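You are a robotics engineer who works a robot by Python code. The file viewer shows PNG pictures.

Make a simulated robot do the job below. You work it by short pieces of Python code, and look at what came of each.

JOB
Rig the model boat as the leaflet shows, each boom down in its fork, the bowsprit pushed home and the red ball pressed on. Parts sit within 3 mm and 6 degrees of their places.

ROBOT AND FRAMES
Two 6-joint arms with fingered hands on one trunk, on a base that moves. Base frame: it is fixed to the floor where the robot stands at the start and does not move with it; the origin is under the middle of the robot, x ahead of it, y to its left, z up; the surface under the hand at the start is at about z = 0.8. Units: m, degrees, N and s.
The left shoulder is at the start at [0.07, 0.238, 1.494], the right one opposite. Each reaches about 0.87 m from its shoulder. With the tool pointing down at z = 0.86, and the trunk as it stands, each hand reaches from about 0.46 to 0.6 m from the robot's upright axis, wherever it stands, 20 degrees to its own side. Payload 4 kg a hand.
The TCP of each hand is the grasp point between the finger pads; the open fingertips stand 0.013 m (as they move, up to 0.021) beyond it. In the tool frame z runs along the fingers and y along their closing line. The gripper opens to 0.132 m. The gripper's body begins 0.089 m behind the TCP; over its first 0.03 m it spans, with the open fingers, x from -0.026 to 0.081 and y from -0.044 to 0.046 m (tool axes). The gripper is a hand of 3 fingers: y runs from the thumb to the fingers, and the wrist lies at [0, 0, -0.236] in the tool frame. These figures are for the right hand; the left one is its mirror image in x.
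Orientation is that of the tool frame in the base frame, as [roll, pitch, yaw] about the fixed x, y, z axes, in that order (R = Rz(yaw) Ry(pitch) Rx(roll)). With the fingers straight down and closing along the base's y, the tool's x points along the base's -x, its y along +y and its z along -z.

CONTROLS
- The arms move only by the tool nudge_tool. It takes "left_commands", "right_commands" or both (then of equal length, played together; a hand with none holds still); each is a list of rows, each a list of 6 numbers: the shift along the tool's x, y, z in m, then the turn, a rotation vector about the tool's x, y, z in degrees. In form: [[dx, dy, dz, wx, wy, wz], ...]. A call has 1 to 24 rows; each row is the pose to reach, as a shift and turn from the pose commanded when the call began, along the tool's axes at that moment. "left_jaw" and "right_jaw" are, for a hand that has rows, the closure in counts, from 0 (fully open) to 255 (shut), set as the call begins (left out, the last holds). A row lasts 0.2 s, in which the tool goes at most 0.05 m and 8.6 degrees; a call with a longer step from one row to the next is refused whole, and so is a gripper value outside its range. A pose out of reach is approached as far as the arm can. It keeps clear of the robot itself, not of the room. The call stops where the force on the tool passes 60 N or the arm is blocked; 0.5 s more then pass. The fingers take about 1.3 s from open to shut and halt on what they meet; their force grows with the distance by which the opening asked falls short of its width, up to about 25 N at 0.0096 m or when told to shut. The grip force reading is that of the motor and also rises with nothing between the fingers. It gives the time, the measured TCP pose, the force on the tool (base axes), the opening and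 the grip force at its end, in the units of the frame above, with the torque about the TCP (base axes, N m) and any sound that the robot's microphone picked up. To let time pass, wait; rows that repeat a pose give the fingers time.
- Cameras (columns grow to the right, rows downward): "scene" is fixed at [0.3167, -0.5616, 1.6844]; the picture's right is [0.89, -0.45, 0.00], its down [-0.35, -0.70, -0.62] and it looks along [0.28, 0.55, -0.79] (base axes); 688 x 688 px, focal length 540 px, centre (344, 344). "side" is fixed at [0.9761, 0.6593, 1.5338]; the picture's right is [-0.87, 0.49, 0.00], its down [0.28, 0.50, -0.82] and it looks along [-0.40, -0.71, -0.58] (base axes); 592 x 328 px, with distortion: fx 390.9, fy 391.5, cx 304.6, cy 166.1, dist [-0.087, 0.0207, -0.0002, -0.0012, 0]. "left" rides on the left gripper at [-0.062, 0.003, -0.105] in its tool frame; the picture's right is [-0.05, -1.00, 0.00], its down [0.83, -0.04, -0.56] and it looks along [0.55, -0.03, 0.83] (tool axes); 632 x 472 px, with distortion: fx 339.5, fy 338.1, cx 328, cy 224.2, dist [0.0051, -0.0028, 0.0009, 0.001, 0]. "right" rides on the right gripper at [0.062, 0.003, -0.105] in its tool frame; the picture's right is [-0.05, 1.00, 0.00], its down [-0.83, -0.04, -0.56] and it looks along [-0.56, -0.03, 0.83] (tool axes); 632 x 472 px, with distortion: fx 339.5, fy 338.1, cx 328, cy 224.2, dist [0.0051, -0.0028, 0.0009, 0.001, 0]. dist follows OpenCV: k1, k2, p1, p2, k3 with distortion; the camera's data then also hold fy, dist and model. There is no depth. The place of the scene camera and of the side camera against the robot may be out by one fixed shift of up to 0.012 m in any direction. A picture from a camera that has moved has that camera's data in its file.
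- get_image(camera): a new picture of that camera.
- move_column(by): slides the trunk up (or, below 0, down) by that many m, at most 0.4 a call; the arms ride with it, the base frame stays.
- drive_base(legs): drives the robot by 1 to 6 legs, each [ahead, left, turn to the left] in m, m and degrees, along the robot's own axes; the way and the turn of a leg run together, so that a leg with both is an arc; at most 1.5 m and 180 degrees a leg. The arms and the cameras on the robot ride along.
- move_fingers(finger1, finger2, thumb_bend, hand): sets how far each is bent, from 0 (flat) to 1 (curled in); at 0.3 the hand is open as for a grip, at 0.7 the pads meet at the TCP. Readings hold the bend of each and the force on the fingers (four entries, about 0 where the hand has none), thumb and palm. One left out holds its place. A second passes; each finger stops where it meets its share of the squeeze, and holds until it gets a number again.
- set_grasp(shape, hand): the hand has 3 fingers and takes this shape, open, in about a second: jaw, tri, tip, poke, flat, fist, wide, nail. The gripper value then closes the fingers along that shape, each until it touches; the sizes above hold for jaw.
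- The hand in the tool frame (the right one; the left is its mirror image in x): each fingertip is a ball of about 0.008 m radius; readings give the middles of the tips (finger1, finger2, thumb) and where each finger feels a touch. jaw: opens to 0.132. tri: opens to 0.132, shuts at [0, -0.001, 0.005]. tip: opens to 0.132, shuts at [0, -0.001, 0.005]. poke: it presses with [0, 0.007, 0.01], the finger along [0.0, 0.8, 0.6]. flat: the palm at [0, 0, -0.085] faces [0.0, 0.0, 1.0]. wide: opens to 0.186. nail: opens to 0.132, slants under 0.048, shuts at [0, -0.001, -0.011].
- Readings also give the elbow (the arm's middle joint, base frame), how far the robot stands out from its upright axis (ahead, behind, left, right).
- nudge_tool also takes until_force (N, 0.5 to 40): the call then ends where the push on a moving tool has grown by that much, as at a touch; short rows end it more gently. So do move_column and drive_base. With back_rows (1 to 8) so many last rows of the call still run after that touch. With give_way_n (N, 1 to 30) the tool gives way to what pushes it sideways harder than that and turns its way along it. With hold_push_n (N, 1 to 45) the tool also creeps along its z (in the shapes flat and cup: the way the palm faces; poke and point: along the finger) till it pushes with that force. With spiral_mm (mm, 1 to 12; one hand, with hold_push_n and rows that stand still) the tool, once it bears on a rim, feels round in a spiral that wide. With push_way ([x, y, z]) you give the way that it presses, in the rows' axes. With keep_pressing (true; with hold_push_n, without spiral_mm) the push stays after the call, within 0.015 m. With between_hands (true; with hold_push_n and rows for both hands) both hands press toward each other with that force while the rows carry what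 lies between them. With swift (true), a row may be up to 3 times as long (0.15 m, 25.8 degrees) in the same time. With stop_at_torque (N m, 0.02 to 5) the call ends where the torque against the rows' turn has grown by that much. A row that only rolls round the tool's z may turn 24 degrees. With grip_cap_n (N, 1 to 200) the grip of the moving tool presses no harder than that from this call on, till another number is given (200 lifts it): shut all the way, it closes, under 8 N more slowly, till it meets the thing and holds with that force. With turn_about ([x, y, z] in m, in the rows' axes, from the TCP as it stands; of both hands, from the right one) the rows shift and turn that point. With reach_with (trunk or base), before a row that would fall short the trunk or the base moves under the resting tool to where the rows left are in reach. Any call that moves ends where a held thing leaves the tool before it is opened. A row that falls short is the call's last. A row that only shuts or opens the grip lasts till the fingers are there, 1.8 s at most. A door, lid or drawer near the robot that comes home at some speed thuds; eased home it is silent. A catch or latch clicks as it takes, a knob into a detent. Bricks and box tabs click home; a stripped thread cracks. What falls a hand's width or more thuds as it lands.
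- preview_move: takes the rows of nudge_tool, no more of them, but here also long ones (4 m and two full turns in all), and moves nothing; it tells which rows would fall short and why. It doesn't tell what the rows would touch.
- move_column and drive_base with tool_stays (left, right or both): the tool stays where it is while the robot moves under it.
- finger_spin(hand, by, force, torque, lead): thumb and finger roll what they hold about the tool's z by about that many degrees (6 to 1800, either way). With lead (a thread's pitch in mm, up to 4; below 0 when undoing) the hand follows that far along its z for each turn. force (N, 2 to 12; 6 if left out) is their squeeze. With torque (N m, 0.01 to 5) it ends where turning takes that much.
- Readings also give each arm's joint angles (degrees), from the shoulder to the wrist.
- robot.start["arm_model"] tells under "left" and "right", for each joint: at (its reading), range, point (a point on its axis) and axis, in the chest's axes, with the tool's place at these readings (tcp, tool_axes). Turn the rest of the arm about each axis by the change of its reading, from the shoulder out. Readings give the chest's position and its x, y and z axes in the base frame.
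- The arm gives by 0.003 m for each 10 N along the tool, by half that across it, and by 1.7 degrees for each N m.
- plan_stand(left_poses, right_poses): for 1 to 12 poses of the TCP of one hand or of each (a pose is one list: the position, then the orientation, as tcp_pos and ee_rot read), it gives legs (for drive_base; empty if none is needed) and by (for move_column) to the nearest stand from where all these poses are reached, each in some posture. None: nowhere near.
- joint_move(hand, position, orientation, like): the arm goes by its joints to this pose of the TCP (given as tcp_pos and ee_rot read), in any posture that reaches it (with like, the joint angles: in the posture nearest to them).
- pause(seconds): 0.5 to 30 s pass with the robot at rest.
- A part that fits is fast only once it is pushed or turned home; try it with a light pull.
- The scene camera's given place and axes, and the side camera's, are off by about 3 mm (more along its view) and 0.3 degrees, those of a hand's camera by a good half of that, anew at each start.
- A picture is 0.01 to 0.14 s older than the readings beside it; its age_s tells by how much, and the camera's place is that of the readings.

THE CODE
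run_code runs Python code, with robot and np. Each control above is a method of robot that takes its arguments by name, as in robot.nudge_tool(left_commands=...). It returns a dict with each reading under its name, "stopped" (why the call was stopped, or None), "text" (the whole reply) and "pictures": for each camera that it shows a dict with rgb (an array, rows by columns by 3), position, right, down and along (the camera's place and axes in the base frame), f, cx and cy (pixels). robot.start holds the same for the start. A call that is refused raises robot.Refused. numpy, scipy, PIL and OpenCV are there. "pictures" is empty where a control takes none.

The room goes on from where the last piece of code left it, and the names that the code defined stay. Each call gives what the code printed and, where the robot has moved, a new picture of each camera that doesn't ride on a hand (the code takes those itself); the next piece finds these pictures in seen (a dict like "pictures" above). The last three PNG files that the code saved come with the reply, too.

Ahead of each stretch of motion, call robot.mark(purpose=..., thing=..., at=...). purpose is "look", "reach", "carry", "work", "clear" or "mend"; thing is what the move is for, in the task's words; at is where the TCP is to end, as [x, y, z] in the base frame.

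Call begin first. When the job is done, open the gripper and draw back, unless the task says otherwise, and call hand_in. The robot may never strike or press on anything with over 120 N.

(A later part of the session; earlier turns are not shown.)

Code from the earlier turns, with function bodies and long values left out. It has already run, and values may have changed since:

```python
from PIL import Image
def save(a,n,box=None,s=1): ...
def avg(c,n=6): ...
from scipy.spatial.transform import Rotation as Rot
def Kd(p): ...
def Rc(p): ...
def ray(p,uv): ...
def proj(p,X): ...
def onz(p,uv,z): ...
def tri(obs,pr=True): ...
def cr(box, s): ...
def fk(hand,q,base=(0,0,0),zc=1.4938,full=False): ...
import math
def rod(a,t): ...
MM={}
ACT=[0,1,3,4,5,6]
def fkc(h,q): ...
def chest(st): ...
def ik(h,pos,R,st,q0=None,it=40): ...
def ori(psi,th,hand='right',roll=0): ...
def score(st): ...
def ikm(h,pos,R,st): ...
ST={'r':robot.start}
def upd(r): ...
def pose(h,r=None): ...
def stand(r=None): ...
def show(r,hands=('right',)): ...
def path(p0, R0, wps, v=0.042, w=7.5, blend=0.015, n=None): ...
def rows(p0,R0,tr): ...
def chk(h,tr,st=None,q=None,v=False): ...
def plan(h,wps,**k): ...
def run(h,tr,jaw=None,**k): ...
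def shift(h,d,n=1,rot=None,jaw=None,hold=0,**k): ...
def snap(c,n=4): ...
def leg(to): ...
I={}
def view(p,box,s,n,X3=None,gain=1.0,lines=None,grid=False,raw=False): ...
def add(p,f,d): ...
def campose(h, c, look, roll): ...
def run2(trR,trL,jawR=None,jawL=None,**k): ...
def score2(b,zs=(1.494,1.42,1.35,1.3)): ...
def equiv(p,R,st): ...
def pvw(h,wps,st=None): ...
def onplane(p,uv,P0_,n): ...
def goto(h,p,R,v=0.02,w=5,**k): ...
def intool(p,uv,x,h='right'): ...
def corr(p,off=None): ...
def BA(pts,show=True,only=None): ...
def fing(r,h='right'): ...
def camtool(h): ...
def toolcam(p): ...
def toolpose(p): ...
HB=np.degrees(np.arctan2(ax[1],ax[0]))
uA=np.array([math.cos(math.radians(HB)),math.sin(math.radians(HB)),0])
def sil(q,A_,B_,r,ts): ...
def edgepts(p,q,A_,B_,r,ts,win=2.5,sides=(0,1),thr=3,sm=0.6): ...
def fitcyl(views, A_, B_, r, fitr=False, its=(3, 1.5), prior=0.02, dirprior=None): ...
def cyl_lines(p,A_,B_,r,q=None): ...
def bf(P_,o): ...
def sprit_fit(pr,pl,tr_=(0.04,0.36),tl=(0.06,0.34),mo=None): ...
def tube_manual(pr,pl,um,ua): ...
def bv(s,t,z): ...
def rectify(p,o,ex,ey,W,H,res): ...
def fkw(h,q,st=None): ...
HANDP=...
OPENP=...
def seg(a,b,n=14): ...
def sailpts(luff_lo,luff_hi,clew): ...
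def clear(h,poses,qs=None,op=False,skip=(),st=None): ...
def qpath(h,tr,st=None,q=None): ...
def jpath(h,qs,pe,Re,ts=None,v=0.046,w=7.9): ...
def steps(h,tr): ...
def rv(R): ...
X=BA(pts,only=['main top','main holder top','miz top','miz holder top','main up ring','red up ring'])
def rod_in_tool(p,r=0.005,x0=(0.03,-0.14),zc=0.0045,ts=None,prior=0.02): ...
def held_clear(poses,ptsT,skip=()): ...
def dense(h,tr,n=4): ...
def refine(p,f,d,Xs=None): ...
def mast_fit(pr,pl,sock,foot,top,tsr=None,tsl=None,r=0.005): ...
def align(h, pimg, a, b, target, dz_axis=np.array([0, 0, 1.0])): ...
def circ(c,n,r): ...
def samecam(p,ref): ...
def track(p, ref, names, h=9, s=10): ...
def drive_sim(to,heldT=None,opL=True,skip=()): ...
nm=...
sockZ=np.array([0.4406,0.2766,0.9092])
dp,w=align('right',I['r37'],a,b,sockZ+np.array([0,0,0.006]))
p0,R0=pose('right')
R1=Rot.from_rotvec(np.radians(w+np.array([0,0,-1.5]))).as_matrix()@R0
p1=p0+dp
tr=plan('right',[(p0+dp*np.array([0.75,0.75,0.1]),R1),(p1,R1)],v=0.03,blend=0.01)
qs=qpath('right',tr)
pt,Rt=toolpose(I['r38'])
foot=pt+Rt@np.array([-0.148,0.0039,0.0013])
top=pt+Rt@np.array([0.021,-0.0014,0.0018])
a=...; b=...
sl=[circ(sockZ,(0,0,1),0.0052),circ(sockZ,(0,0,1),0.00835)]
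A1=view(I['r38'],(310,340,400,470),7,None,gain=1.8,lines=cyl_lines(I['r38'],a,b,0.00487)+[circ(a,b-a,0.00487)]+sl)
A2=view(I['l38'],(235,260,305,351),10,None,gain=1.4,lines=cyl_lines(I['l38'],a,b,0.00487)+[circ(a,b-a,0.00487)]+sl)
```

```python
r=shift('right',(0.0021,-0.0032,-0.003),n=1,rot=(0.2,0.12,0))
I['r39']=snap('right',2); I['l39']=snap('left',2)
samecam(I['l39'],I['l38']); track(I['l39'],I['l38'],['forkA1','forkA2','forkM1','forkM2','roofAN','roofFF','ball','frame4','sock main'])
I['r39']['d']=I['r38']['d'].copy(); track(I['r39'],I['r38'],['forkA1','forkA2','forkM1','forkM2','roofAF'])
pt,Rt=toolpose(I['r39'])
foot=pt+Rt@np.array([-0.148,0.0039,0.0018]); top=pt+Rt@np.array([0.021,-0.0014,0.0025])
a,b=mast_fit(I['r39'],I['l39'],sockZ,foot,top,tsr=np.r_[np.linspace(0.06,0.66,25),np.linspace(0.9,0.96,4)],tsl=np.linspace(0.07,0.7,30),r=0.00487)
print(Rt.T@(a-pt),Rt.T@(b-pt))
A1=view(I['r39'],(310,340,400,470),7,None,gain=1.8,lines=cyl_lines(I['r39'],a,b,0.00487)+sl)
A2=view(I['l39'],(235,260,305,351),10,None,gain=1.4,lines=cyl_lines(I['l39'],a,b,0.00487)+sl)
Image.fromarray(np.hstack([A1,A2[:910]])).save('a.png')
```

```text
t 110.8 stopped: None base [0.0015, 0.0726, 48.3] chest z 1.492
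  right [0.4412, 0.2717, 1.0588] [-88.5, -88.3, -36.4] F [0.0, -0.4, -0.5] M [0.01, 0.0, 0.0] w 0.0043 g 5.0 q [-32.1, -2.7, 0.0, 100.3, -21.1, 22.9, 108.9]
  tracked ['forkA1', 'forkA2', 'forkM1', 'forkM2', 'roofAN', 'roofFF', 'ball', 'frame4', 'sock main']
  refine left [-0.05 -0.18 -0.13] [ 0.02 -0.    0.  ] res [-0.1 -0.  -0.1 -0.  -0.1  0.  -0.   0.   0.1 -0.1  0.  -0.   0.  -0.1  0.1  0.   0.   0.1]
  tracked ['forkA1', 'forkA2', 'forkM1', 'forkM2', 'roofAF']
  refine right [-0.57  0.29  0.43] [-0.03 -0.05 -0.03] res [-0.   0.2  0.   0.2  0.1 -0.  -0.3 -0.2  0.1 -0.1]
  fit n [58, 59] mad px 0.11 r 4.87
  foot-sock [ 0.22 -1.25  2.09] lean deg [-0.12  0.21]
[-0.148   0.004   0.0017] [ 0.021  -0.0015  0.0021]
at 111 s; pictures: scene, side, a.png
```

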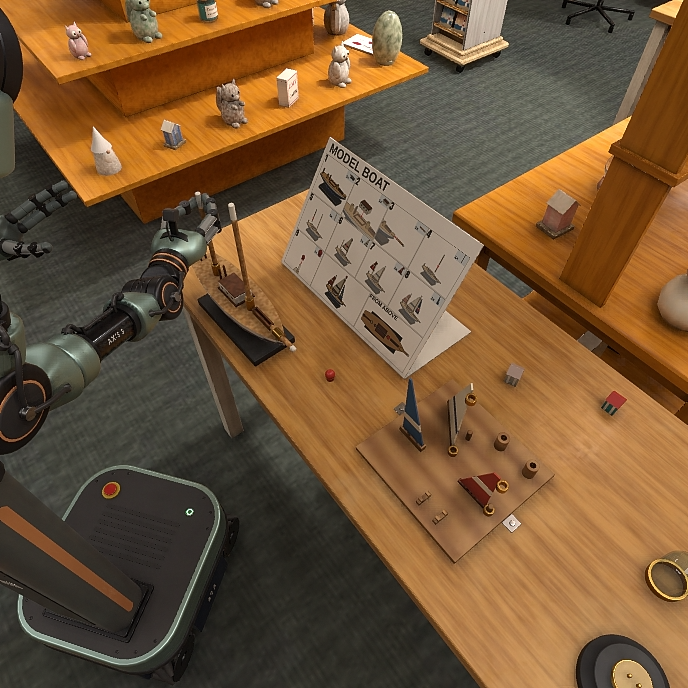

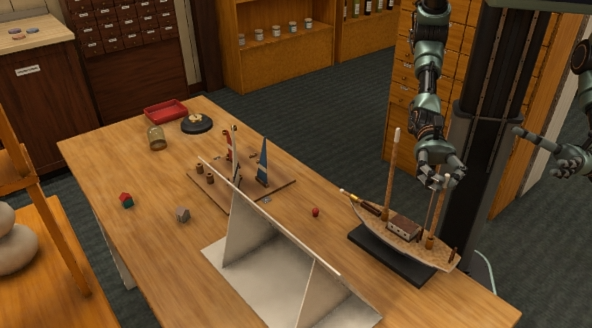

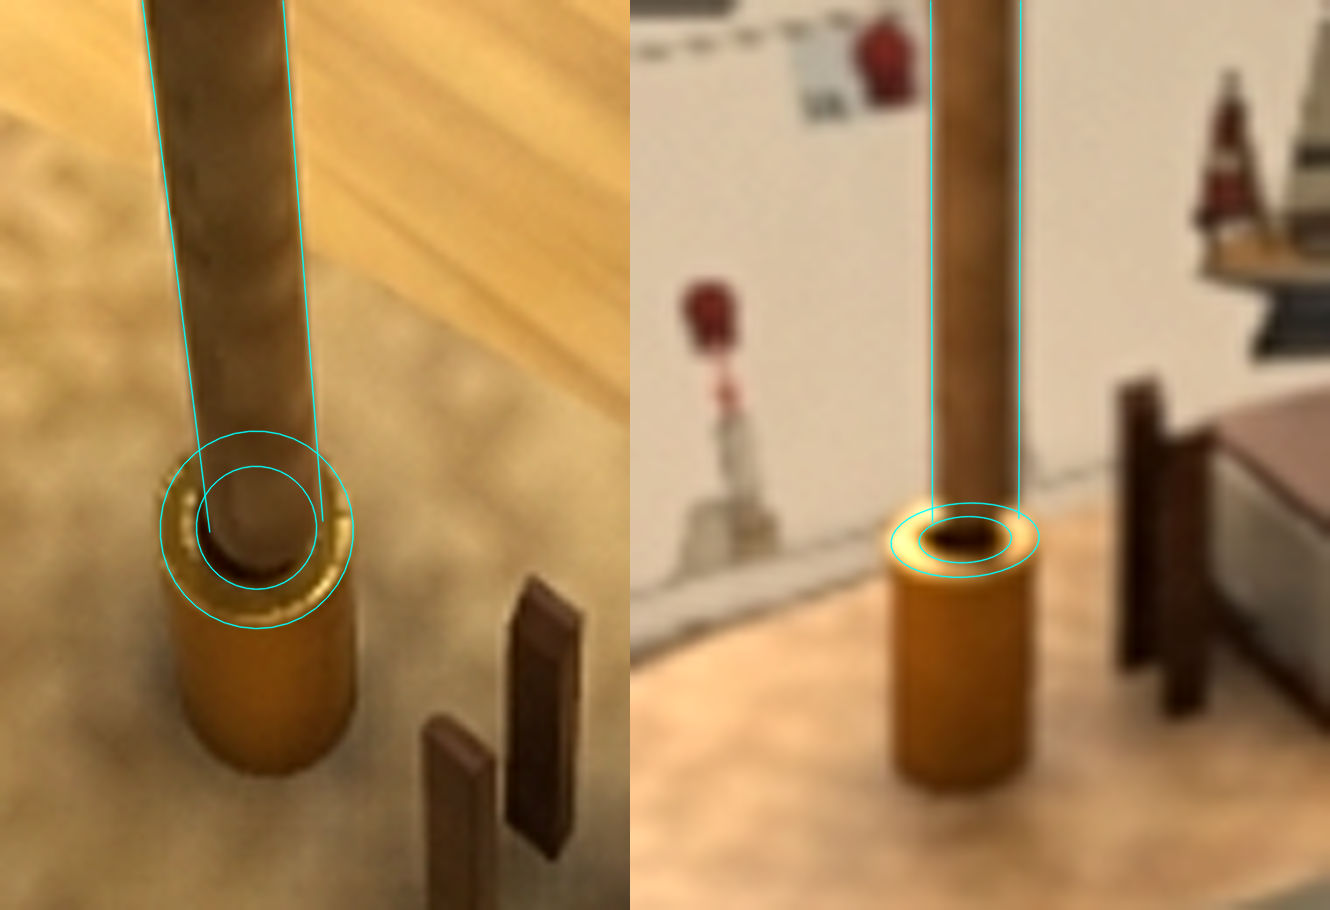

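```python
p0,R0=pose('right')
dz=[0.001,0.004,0.009,0.014,0.019,0.024,0.028,0.031,0.034]
tr=[(p0+np.array([-0.0002,0.0012,-z]),R0) for z in dz]
r=run('right',tr,until_force=3); print(r['text'][:400])
I['r40']=snap('right',2); I['l40']=snap('left',2)
samecam(I['l40'],I['l39']); track(I['l40'],I['l39'],['forkA1','forkA2','forkM1','forkM2','roofAN','roofFF','ball','frame4','sock main'])
A1=view(I['r40'],(220,120,450,470),3,None,gain=1.8)
A2=view(I['l40'],(190,130,430,340),5,None,gain=1.4)
Image.fromarray(np.hstack([A1,A2])).save('a.png')
```

```text
t 112.9 stopped: None base [0.0015, 0.0726, 48.3] chest z 1.492
  right [0.4413, 0.2745, 1.0287] [-83.4, -88.2, -41.5] F [-0.7, 1.2, 1.8] M [0.01, 0.01, 0.01] w 0.0047 g 4.4 q [-28.9, -2.4, 0.0, 92.0, -16.8, 27.9, 104.6]
time_s: 112.9
left_tcp_pos: [0.2042, 0.309, 1.0874]
left_ee_rot: [0.2, 71.0, -21.3]
left_ft_force: [-0.1, -0.9, 0.6]
left_moment: [-0.03, 0.0, -0.01]
left_width: 0.1319
left_finger_force: 0.1
left_shape: jaw
left_bend: [0.3, 0.3, 0.3]
left_finger forces: [0.0, 0.1, 0.0, 0.1, 0.0, 0.0]
left_fingertips: [[-0.0118, 0.0738, 0.0054], [0.0122, 0.074, 0.0051], [0.0003, -0.0749, 0.0034]]
left_joint angles
  tracked ['forkA1', 'forkA2', 'forkM1', 'forkM2', 'roofAN', 'roofFF', 'ball', 'frame4', 'sock main']
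  refine left [-0.01 -0.15  0.06] [ 0.02 -0.01  0.  ] res [ 0.  -0.1  0.   0.  -0.   0.  -0.   0.   0.1  0.  -0.1 -0.   0.   0.  -0.   0.  -0.  -0.1]
at 113 s; pictures: scene, side, a.png
```

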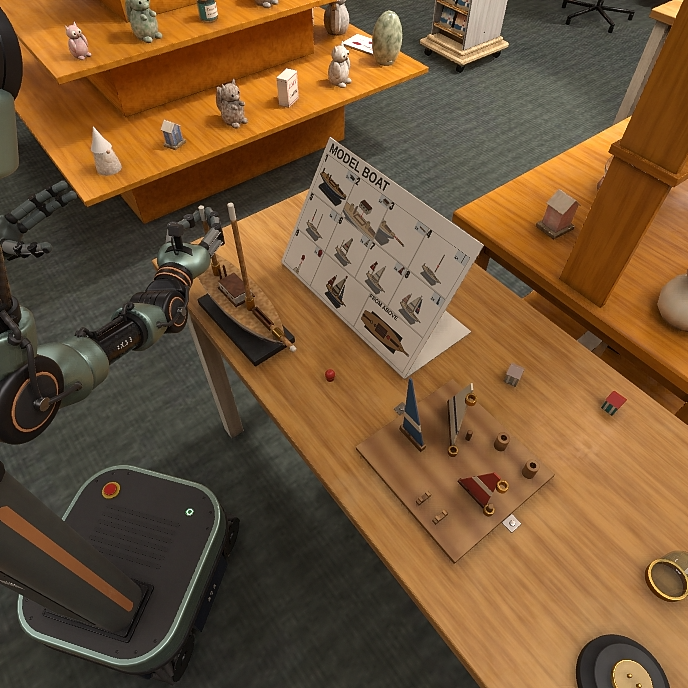

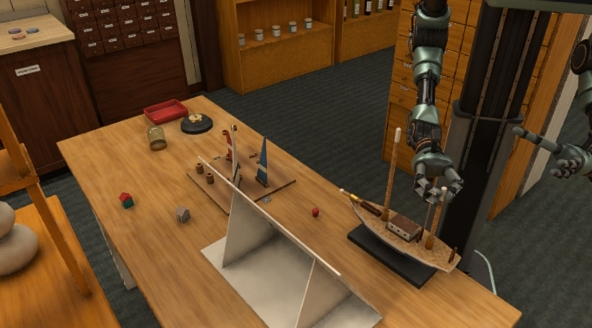

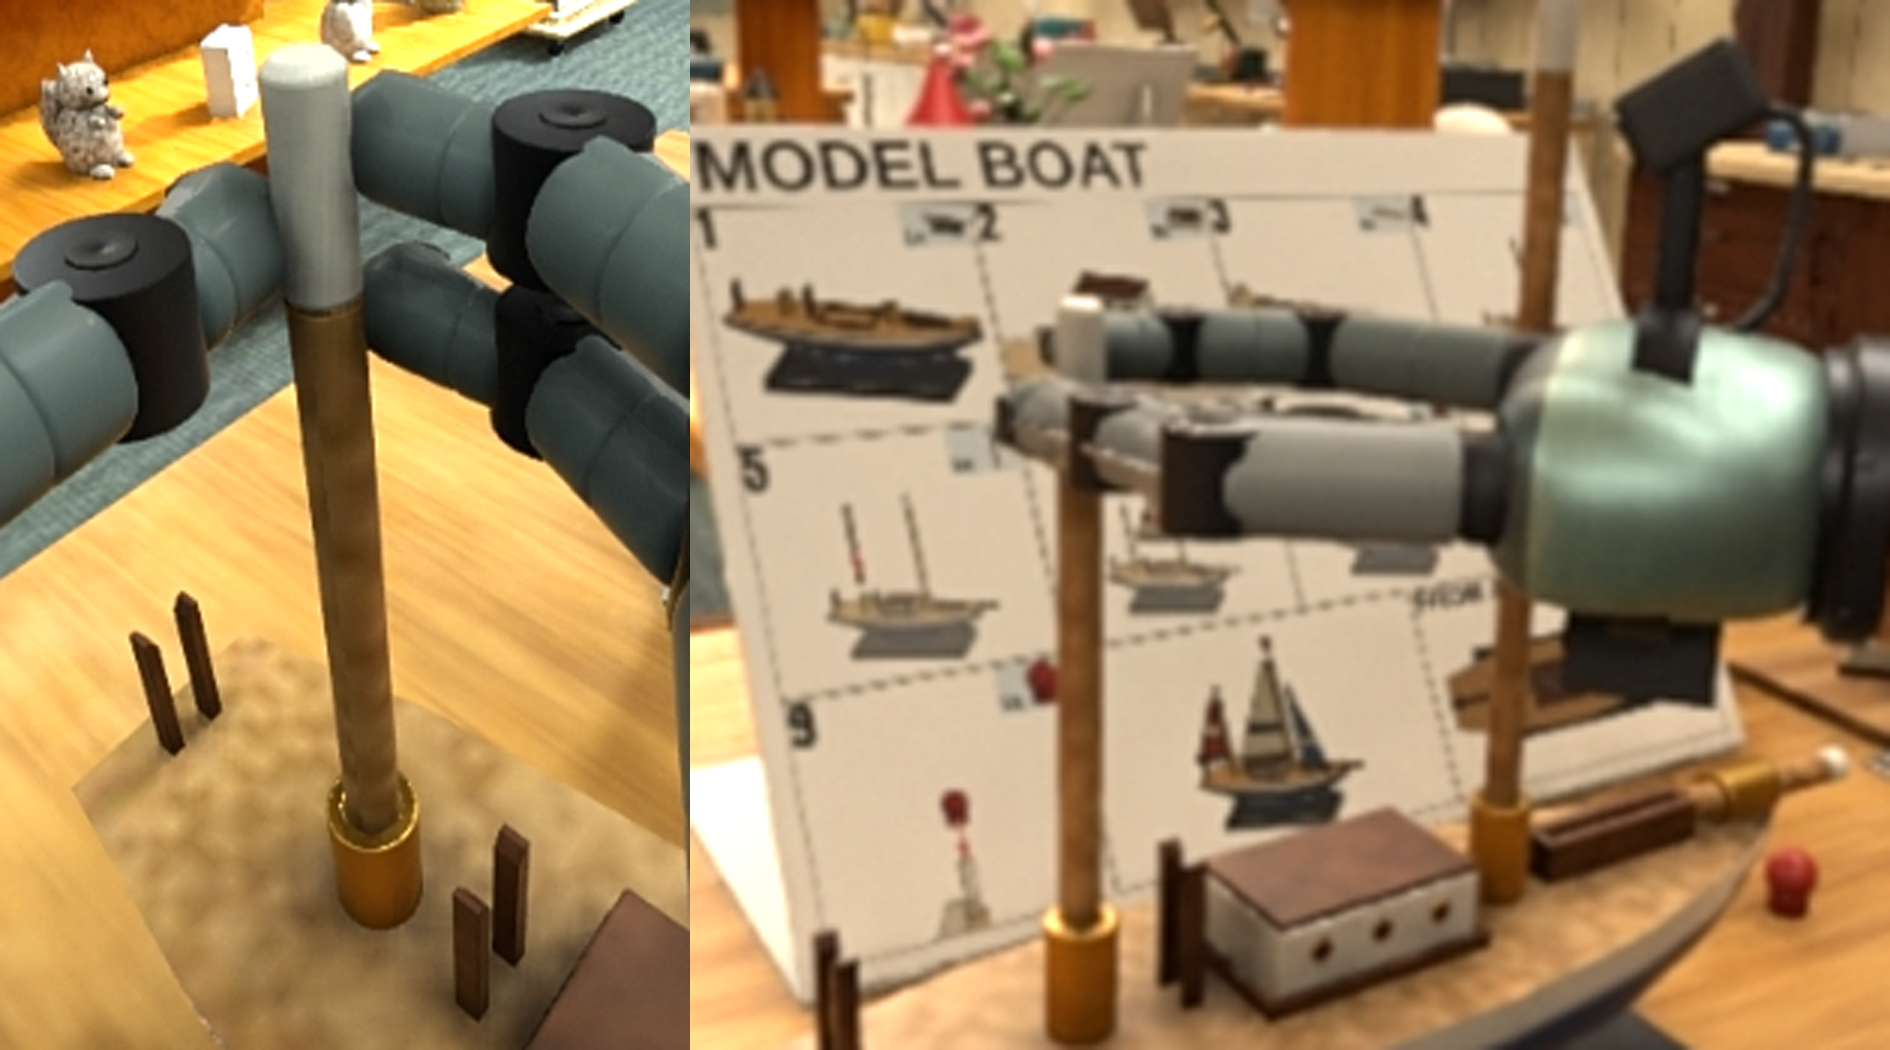

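```python
print(MM['right'][5], ACT)
print(HANDP); print(OPENP)
ims=[I[k]['rgb'] for k in ['r24','r25','r26','r33','r34','r35']]
Image.fromarray(np.vstack([np.hstack(ims[:3]),np.hstack(ims[3:])])).save('a.png')
ims=[I[k]['rgb'] for k in ['r1','r2','r3','r4','r13','r14']]
Image.fromarray(np.vstack([np.hstack(ims[:3]),np.hstack(ims[3:])])).save('b.png')
```

```text
[[ -66.  170.]
 [  -9.  147.]
 [   0.    0.]
 [   2.  144.]
 [-164.  164.]
 [-115.  115.]
 [-172.  172.]] [0, 1, 3, 4, 5, 6]
[((0, 0, 0.005), 0.012), ((0.012, 0.03, -0.015), 0.012), ((-0.012, 0.03, -0.015), 0.012), ((0, -0.035, -0.015), 0.012), ((0.012, 0.048, -0.048), 0.016), ((-0.012, 0.048, -0.048), 0.016), ((0, -0.05, -0.046), 0.016), ((0, 0, -0.115), 0.048), ((0.066, 0.003, -0.11), 0.022), ((0, 0, -0.17), 0.045), ((0, 0, -0.236), 0.068), ((-0.04, 0, -0.115), 0.02), ((0.012, 0.04, -0.08), 0.014), ((-0.012, 0.04, -0.08), 0.014), ((0, -0.04, -0.08), 0.014)]
[((0.012, 0.074, 0.005), 0.01), ((-0.012, 0.074, 0.005), 0.01), ((0, -0.075, 0.004), 0.01), ((0.012, 0.066, -0.04), 0.016), ((-0.012, 0.066, -0.04), 0.016), ((0, -0.068, -0.04), 0.016)]
at 113 s; pictures: a.png, b.png
```

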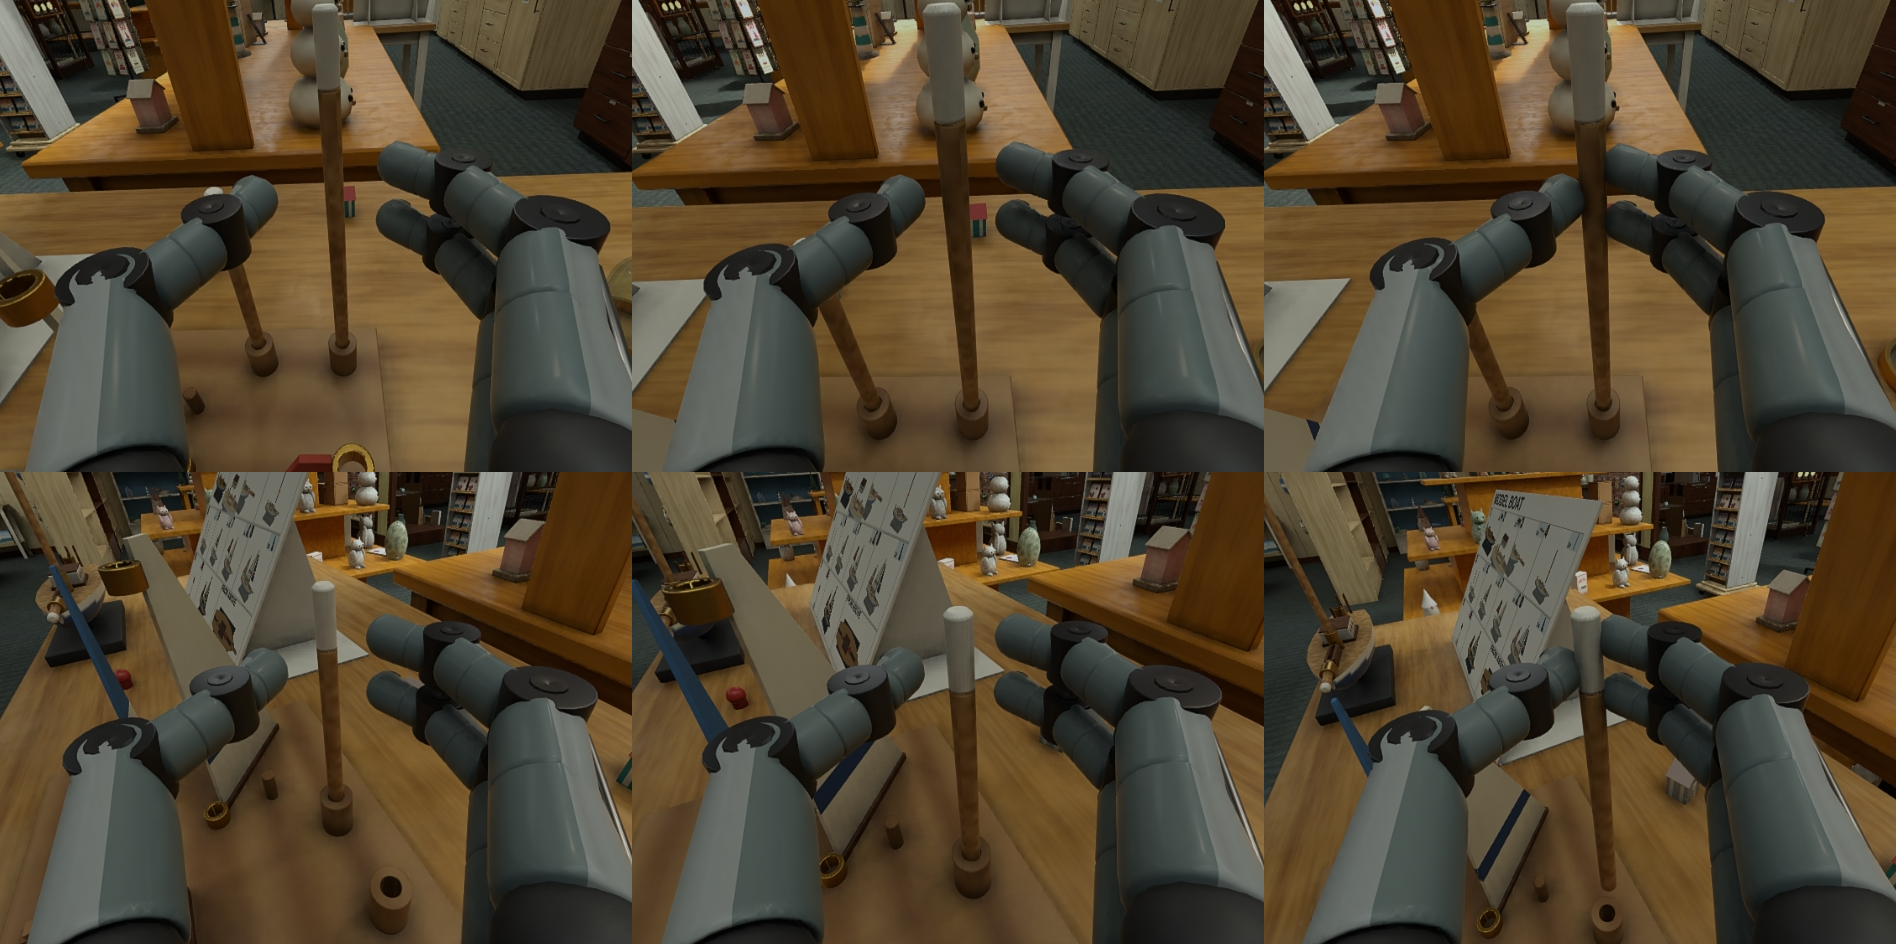

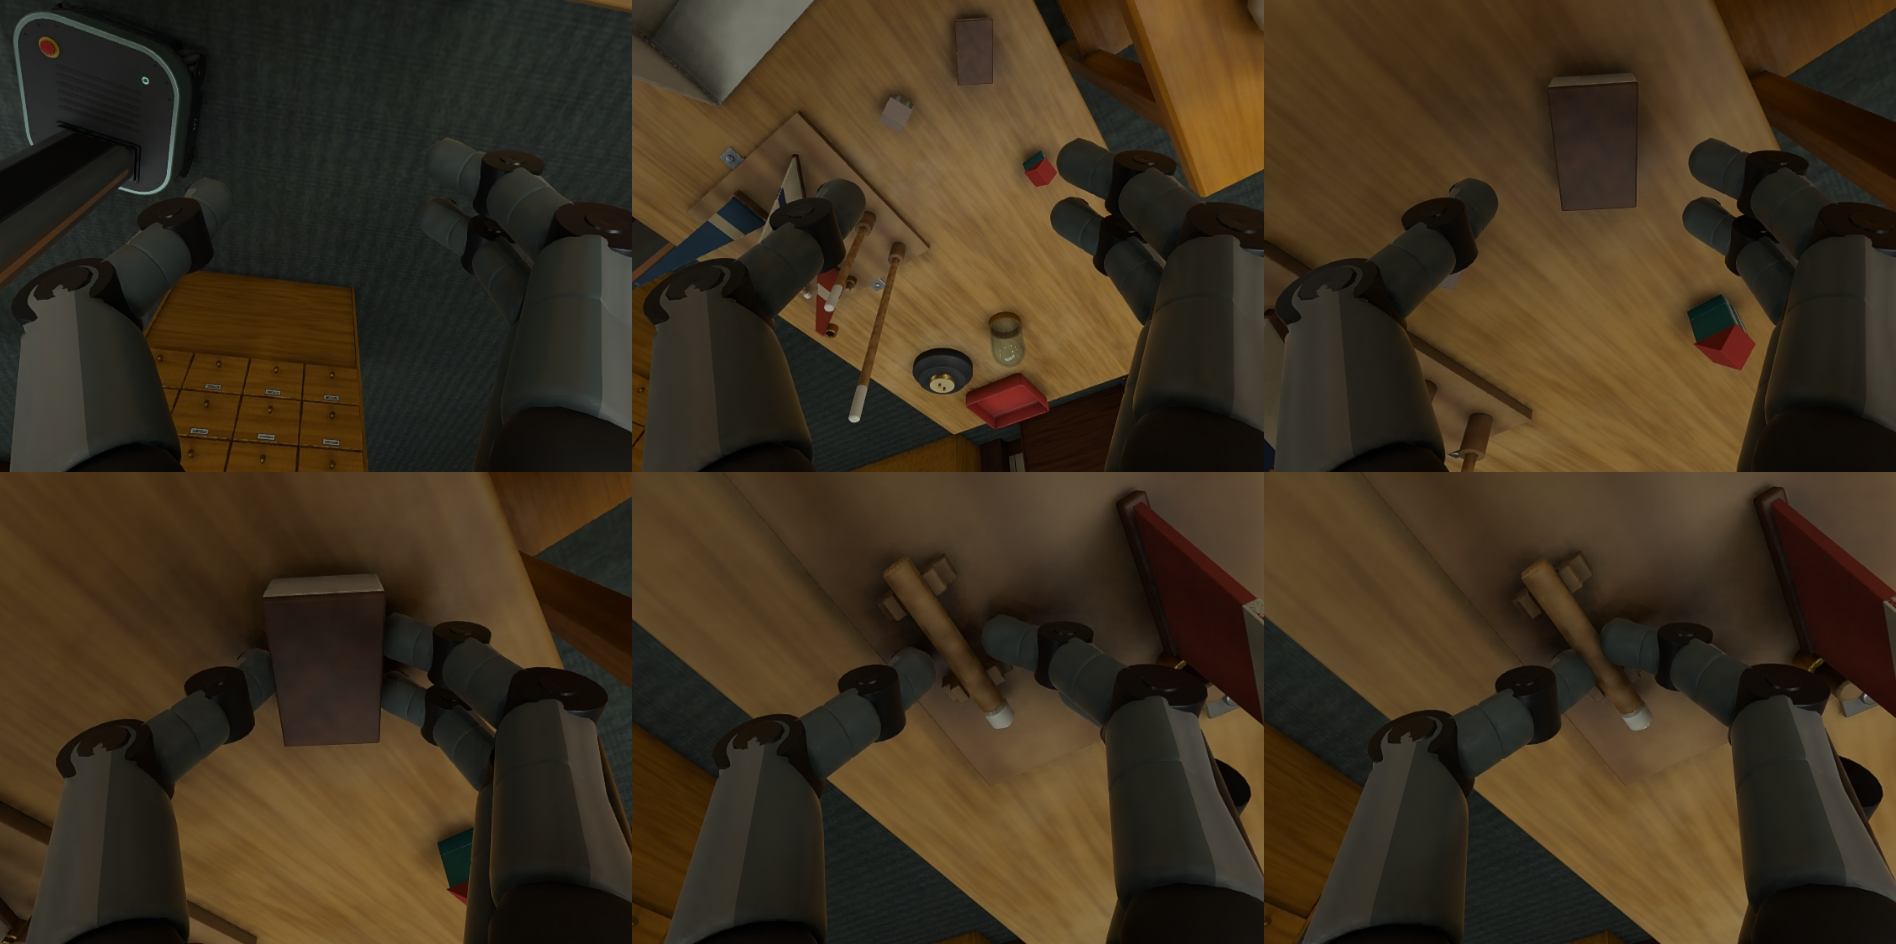

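```python
A1=view(I['r33'],(80,50,300,370),4,None,gain=2.0)
A2=view(I['r34'],(10,60,290,430),4,None,gain=2.0)
H=max(A1.shape[0],A2.shape[0]); A1=np.pad(A1,((0,H-A1.shape[0]),(0,0),(0,0)))
Image.fromarray(np.hstack([A1,A2])).save('a.png')
ims=[I[k]['rgb'] for k in ['l2','l5','l6','l8','l24','l36']]
Image.fromarray(np.vstack([np.hstack(ims[:3]),np.hstack(ims[3:])])).save('b.png')
print([ (k,'d' in I[k]) for k in ['r33','r34','r35','l24','l36','l37']])
```

```text
[('r33', True), ('r34', False), ('r35', False), ('l24', False), ('l36', False), ('l37', True)]
at 113 s; pictures: a.png, b.png
```

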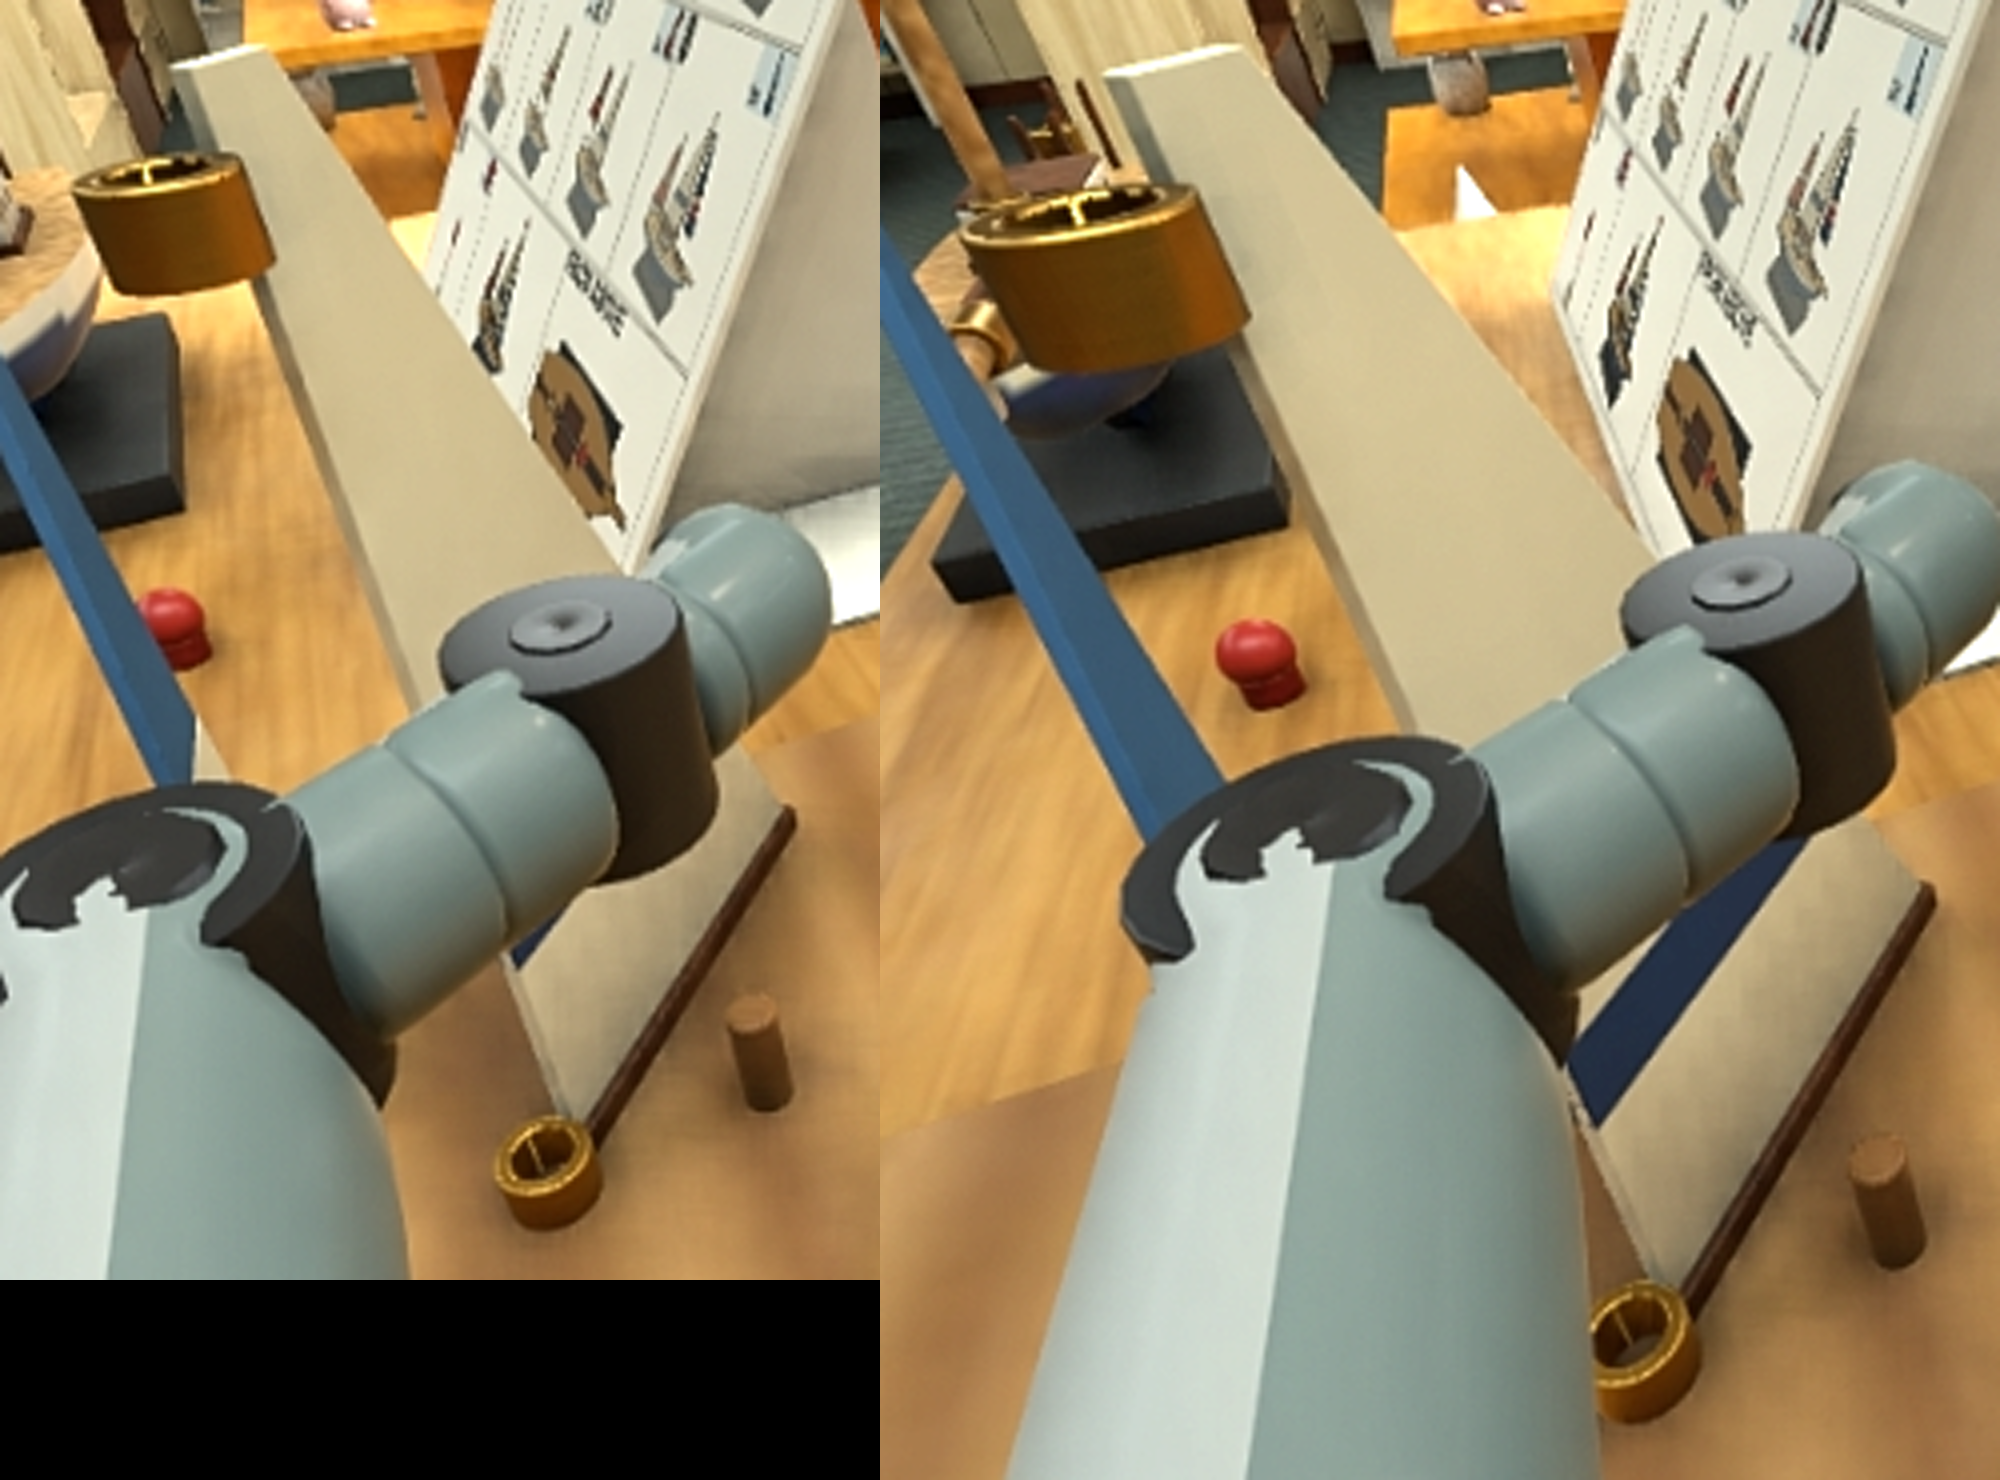

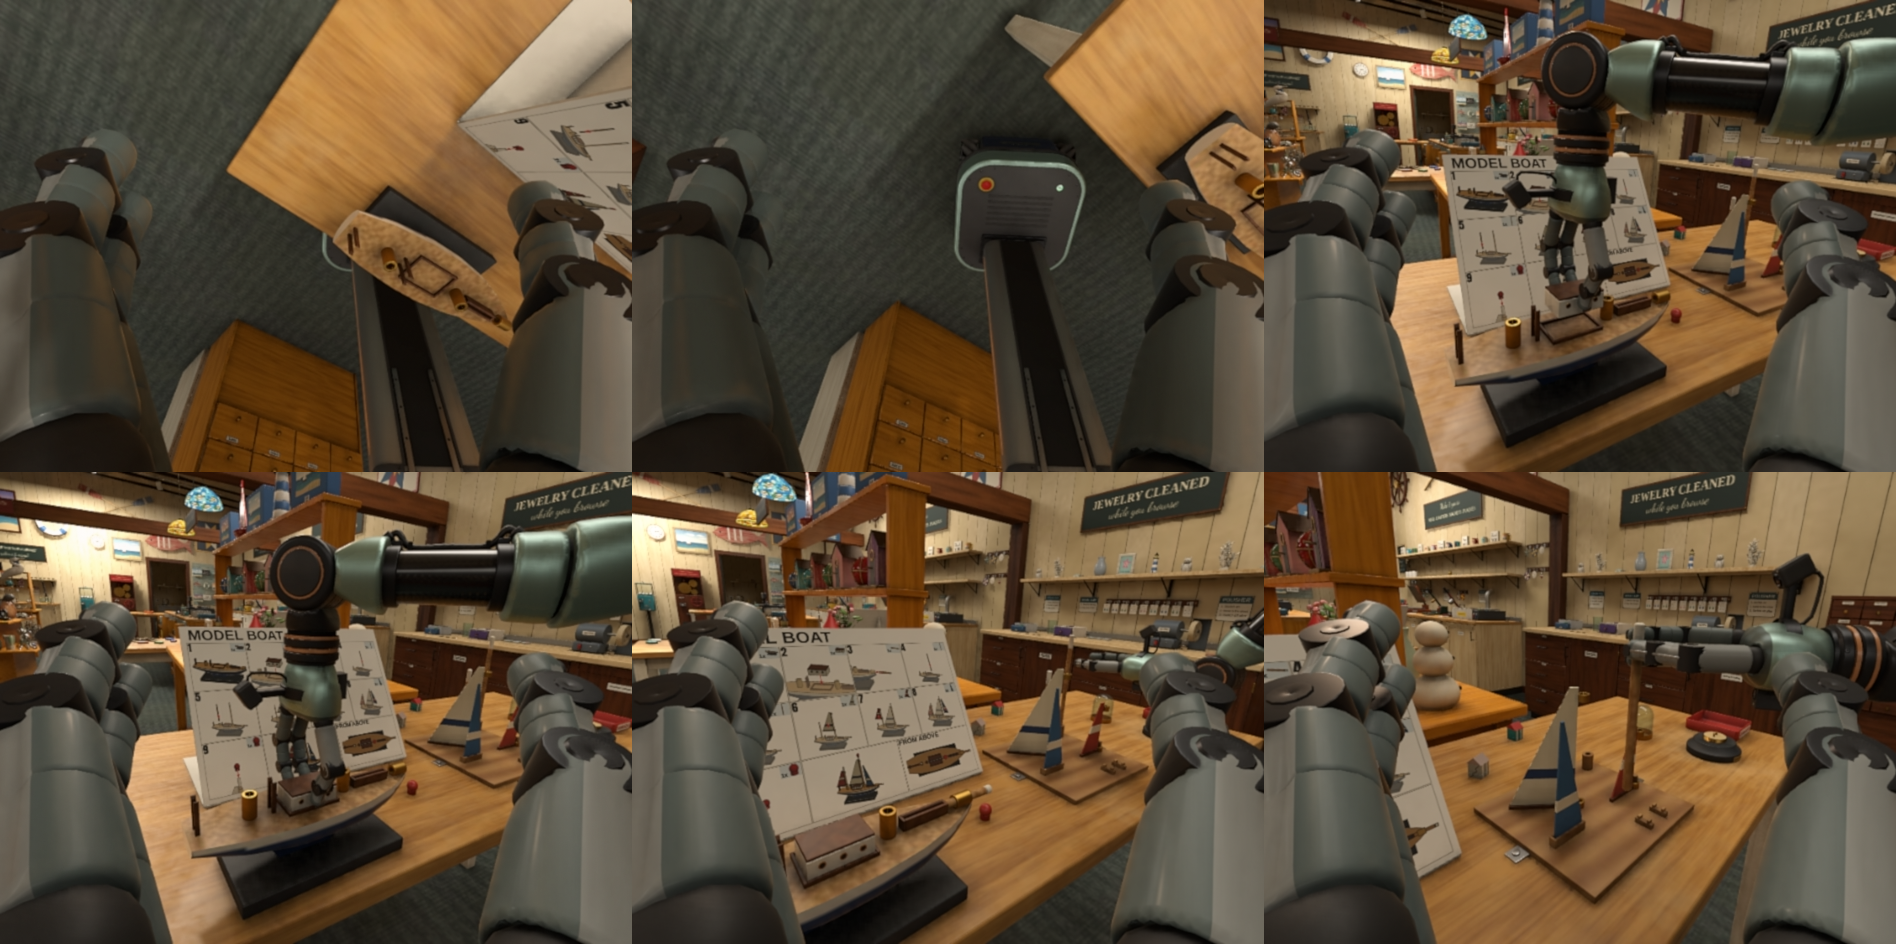

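```python
mO=np.array([0.6805,-0.2598,0.809]); mH=60.0; mu=np.array([math.cos(math.radians(mH)),math.sin(math.radians(mH)),0]); mn=np.cross(mu,[0,0,1])
f=cr((80,50),4); q=corr(I['r33'])
for u in [(190,70),(265,50),(440,305),(630,570),(785,805),(275,310),(425,700),(520,965),(580,1120),(560,920)]:
    P=onplane(q,f(*u),mO+mn*0.0015,mn)-mO; print(u,round(P@mu*1000,1),round(P[2]*1000,1))
print(ST['r']['left_joint angles'])
```

```text
(190, 70) 6.5 191.3
(265, 50) 18.1 191.3
(440, 305) 34.8 155.9
(630, 570) 64.4 97.0
(785, 805) 104.4 9.7
(275, 310) 6.3 165.0
(425, 700) 7.9 107.1
(520, 965) 8.1 52.8
(580, 1120) 9.2 10.9
(560, 920) 20.2 51.6
[-23.1, -3.7, 0.0, 84.8, 112.9, -82.2, -33.7]
at 113 s; pictures: none, as the robot has not moved
```

```python
import itertools,time
Om=np.array([0.4691,0.156,0.909]); Oz=np.array([0.4406,0.2766,0.909])
def tcp_for(O,u,s,h,R): return O+u*s+np.array([0,0,h])-R@np.array([0,0,0.0045])
def pathmargin(h,ps,st,seeds):
    best=(-99,None,None)
    for q0 in seeds:
        q,m,js=ik(h,*ps[0],st,q0,it=30)
        if m<-10: continue
        qs=[q]; mm=m
        for p,R in ps[1:]:
            q2,m,js=ik(h,p,R,st,q,it=20); mm=min(mm,m,abs(q2[5])-12 if True else 99); 
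            if np.abs(q2-q).max()>45: mm=min(mm,-20)
            q=q2; qs.append(q)
            if mm<-10: break
        if mm>best[0]: best=(mm,qs[0].round(),qs[-1].round())
    return best
SEED=[[0,10,0,80,90,-60,0],[0,10,0,80,0,-70,90],[0,10,0,80,0,-70,-90]]
t0=time.time()
for th in (10,20,30):
    R=ori(HB,th); ps=[(tcp_for(Om,uA,0.036,0.095+dz,R),R) for dz in (0.235,0.16,0.08,0)]
    res=[]
    for hd in (35,45,55,65,75):
        for x in (-0.1,-0.03,0.04,0.11,0.18):
            for y in (-0.3,-0.22,-0.14,-0.06,0.02):
                b=pathmargin('right',ps,(x,y,hd,1.493),SEED[:1])
                if b[0]>8: res.append((round(b[0]),x,y,hd,b[1].tolist(),b[2].tolist()))
    res.sort(key=lambda a:-a[0]); print('theta',th,len(res)); [print('  ',a) for a in res[:12]]
print(time.time()-t0)
```

```text
theta 10 35
   (27, -0.03, -0.14, 55, [-4.0, 39.0, 0.0, 110.0, 100.0, -41.0, 30.0], [3.0, 18.0, 0.0, 63.0, 113.0, -56.0, -20.0])
   (25, -0.1, 0.02, 45, [-7.0, 55.0, 0.0, 100.0, 132.0, -50.0, 6.0], [8.0, 26.0, 0.0, 50.0, 116.0, -74.0, -26.0])
   (25, -0.03, -0.06, 45, [-2.0, 34.0, 0.0, 110.0, 100.0, -52.0, 27.0], [3.0, 16.0, 0.0, 64.0, 106.0, -64.0, -19.0])
   (24, -0.03, 0.02, 35, [0.0, 30.0, 0.0, 108.0, 101.0, -64.0, 24.0], [6.0, 15.0, 0.0, 62.0, 101.0, -73.0, -19.0])
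   (24, -0.03, 0.02, 45, [-21.0, 62.0, 0.0, 115.0, 140.0, -36.0, 0.0], [-6.0, 25.0, 0.0, 69.0, 117.0, -65.0, -22.0])
   (24, -0.03, -0.22, 65, [-5.0, 45.0, 0.0, 107.0, 103.0, -31.0, 32.0], [4.0, 21.0, 0.0, 60.0, 120.0, -49.0, -23.0])
   (22, 0.04, -0.14, 55, [-10.0, 31.0, 0.0, 121.0, 85.0, -41.0, 39.0], [-6.0, 13.0, 0.0, 76.0, 107.0, -51.0, -17.0])
   (22, 0.04, -0.22, 65, [-9.0, 36.0, 0.0, 118.0, 81.0, -32.0, 46.0], [-4.0, 15.0, 0.0, 73.0, 114.0, -43.0, -19.0])
   (21, 0.04, 0.02, 35, [-10.0, 28.0, 0.0, 121.0, 95.0, -60.0, 28.0], [-6.0, 12.0, 0.0, 77.0, 99.0, -69.0, -17.0])
   (21, 0.04, -0.06, 45, [-11.0, 28.0, 0.0, 122.0, 90.0, -51.0, 33.0], [-7.0, 12.0, 0.0, 77.0, 102.0, -59.0, -17.0])
   (20, -0.03, -0.22, 55, [10.0, 21.0, 0.0, 100.0, 82.0, -53.0, 34.0], [16.0, 11.0, 0.0, 50.0, 106.0, -55.0, -22.0])
   (18, -0.1, -0.06, 45, [7.0, 35.0, 0.0, 96.0, 106.0, -59.0, 21.0], [18.0, 19.0, 0.0, 43.0, 108.0, -71.0, -25.0])
theta 20 37
   (37, -0.1, 0.02, 45, [-6.0, 59.0, 0.0, 105.0, 120.0, -50.0, 21.0], [4.0, 28.0, 0.0, 64.0, 106.0, -66.0, -13.0])
   (32, -0.1, -0.14, 55, [7.0, 43.0, 0.0, 100.0, 95.0, -53.0, 37.0], [12.0, 23.0, 0.0, 58.0, 101.0, -57.0, -9.0])
   (29, -0.1, -0.06, 45, [10.0, 36.0, 0.0, 100.0, 93.0, -64.0, 33.0], [13.0, 20.0, 0.0, 58.0, 96.0, -65.0, -10.0])
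   (29, -0.1, -0.22, 65, [4.0, 50.0, 0.0, 97.0, 99.0, -43.0, 39.0], [12.0, 27.0, 0.0, 54.0, 108.0, -51.0, -10.0])
   (28, -0.03, -0.14, 55, [-0.0, 40.0, 0.0, 113.0, 85.0, -49.0, 47.0], [1.0, 19.0, 0.0, 74.0, 96.0, -51.0, -3.0])
   (28, -0.03, -0.22, 65, [-2.0, 47.0, 0.0, 111.0, 84.0, -39.0, 53.0], [2.0, 23.0, 0.0, 71.0, 101.0, -44.0, -2.0])
   (26, -0.1, 0.02, 35, [14.0, 30.0, 0.0, 98.0, 93.0, -75.0, 29.0], [17.0, 17.0, 0.0, 55.0, 91.0, -74.0, -13.0])
   (26, -0.03, -0.06, 45, [1.0, 35.0, 0.0, 114.0, 87.0, -59.0, 41.0], [1.0, 17.0, 0.0, 75.0, 92.0, -60.0, -4.0])
   (26, -0.1, -0.06, 55, [-16.0, 72.0, 0.0, 106.0, 138.0, -32.0, 12.0], [-0.0, 31.0, 0.0, 66.0, 113.0, -57.0, -12.0])
   (25, -0.03, 0.02, 45, [-20.0, 71.0, 0.0, 119.0, 129.0, -32.0, 16.0], [-9.0, 27.0, 0.0, 80.0, 104.0, -59.0, -9.0])
   (25, -0.03, -0.3, 65, [15.0, 28.0, 0.0, 99.0, 70.0, -54.0, 50.0], [16.0, 16.0, 0.0, 56.0, 94.0, -45.0, -4.0])
   (24, -0.03, 0.02, 35, [4.0, 31.0, 0.0, 113.0, 90.0, -70.0, 36.0], [3.0, 15.0, 0.0, 73.0, 89.0, -69.0, -7.0])
theta 30 38
   (37, -0.1, -0.22, 65, [10.0, 49.0, 0.0, 99.0, 84.0, -55.0, 53.0], [11.0, 28.0, 0.0, 64.0, 89.0, -50.0, 9.0])
   (36, -0.1, 0.02, 45, [-1.0, 60.0, 0.0, 108.0, 106.0, -56.0, 36.0], [2.0, 30.0, 0.0, 74.0, 93.0, -64.0, 1.0])
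   (34, -0.1, -0.06, 55, [-12.0, 74.0, 0.0, 109.0, 117.0, -37.0, 35.0], [-2.0, 33.0, 0.0, 75.0, 97.0, -54.0, 4.0])
   (33, -0.1, -0.14, 55, [12.0, 42.0, 0.0, 102.0, 82.0, -64.0, 48.0], [11.0, 24.0, 0.0, 67.0, 85.0, -57.0, 7.0])
   (32, -0.03, -0.22, 65, [4.0, 46.0, 0.0, 112.0, 72.0, -54.0, 65.0], [2.0, 23.0, 0.0, 78.0, 80.0, -45.0, 19.0])
   (32, -0.1, -0.3, 75, [6.0, 58.0, 0.0, 94.0, 89.0, -45.0, 55.0], [12.0, 32.0, 0.0, 57.0, 96.0, -44.0, 8.0])
   (29, -0.1, -0.06, 45, [15.0, 35.0, 0.0, 103.0, 81.0, -73.0, 43.0], [12.0, 20.0, 0.0, 68.0, 81.0, -64.0, 4.0])
   (28, -0.03, -0.14, 55, [6.0, 38.0, 0.0, 115.0, 73.0, -63.0, 58.0], [1.0, 19.0, 0.0, 82.0, 77.0, -53.0, 15.0])
   (26, -0.1, 0.02, 35, [18.0, 28.0, 0.0, 101.0, 81.0, -83.0, 38.0], [14.0, 17.0, 0.0, 65.0, 78.0, -73.0, -1.0])
   (26, -0.03, -0.3, 75, [2.0, 55.0, 0.0, 107.0, 74.0, -44.0, 70.0], [4.0, 28.0, 0.0, 73.0, 85.0, -38.0, 21.0])
   (25, -0.03, -0.06, 45, [7.0, 32.0, 0.0, 117.0, 75.0, -71.0, 52.0], [1.0, 16.0, 0.0, 83.0, 76.0, -61.0, 10.0])
   (24, -0.1, -0.22, 55, [26.0, 24.0, 0.0, 91.0, 67.0, -73.0, 46.0], [24.0, 15.0, 0.0, 52.0, 77.0, -56.0, 5.0])
1.145768165588379
at 113 s; pictures: none, as the robot has not moved
```

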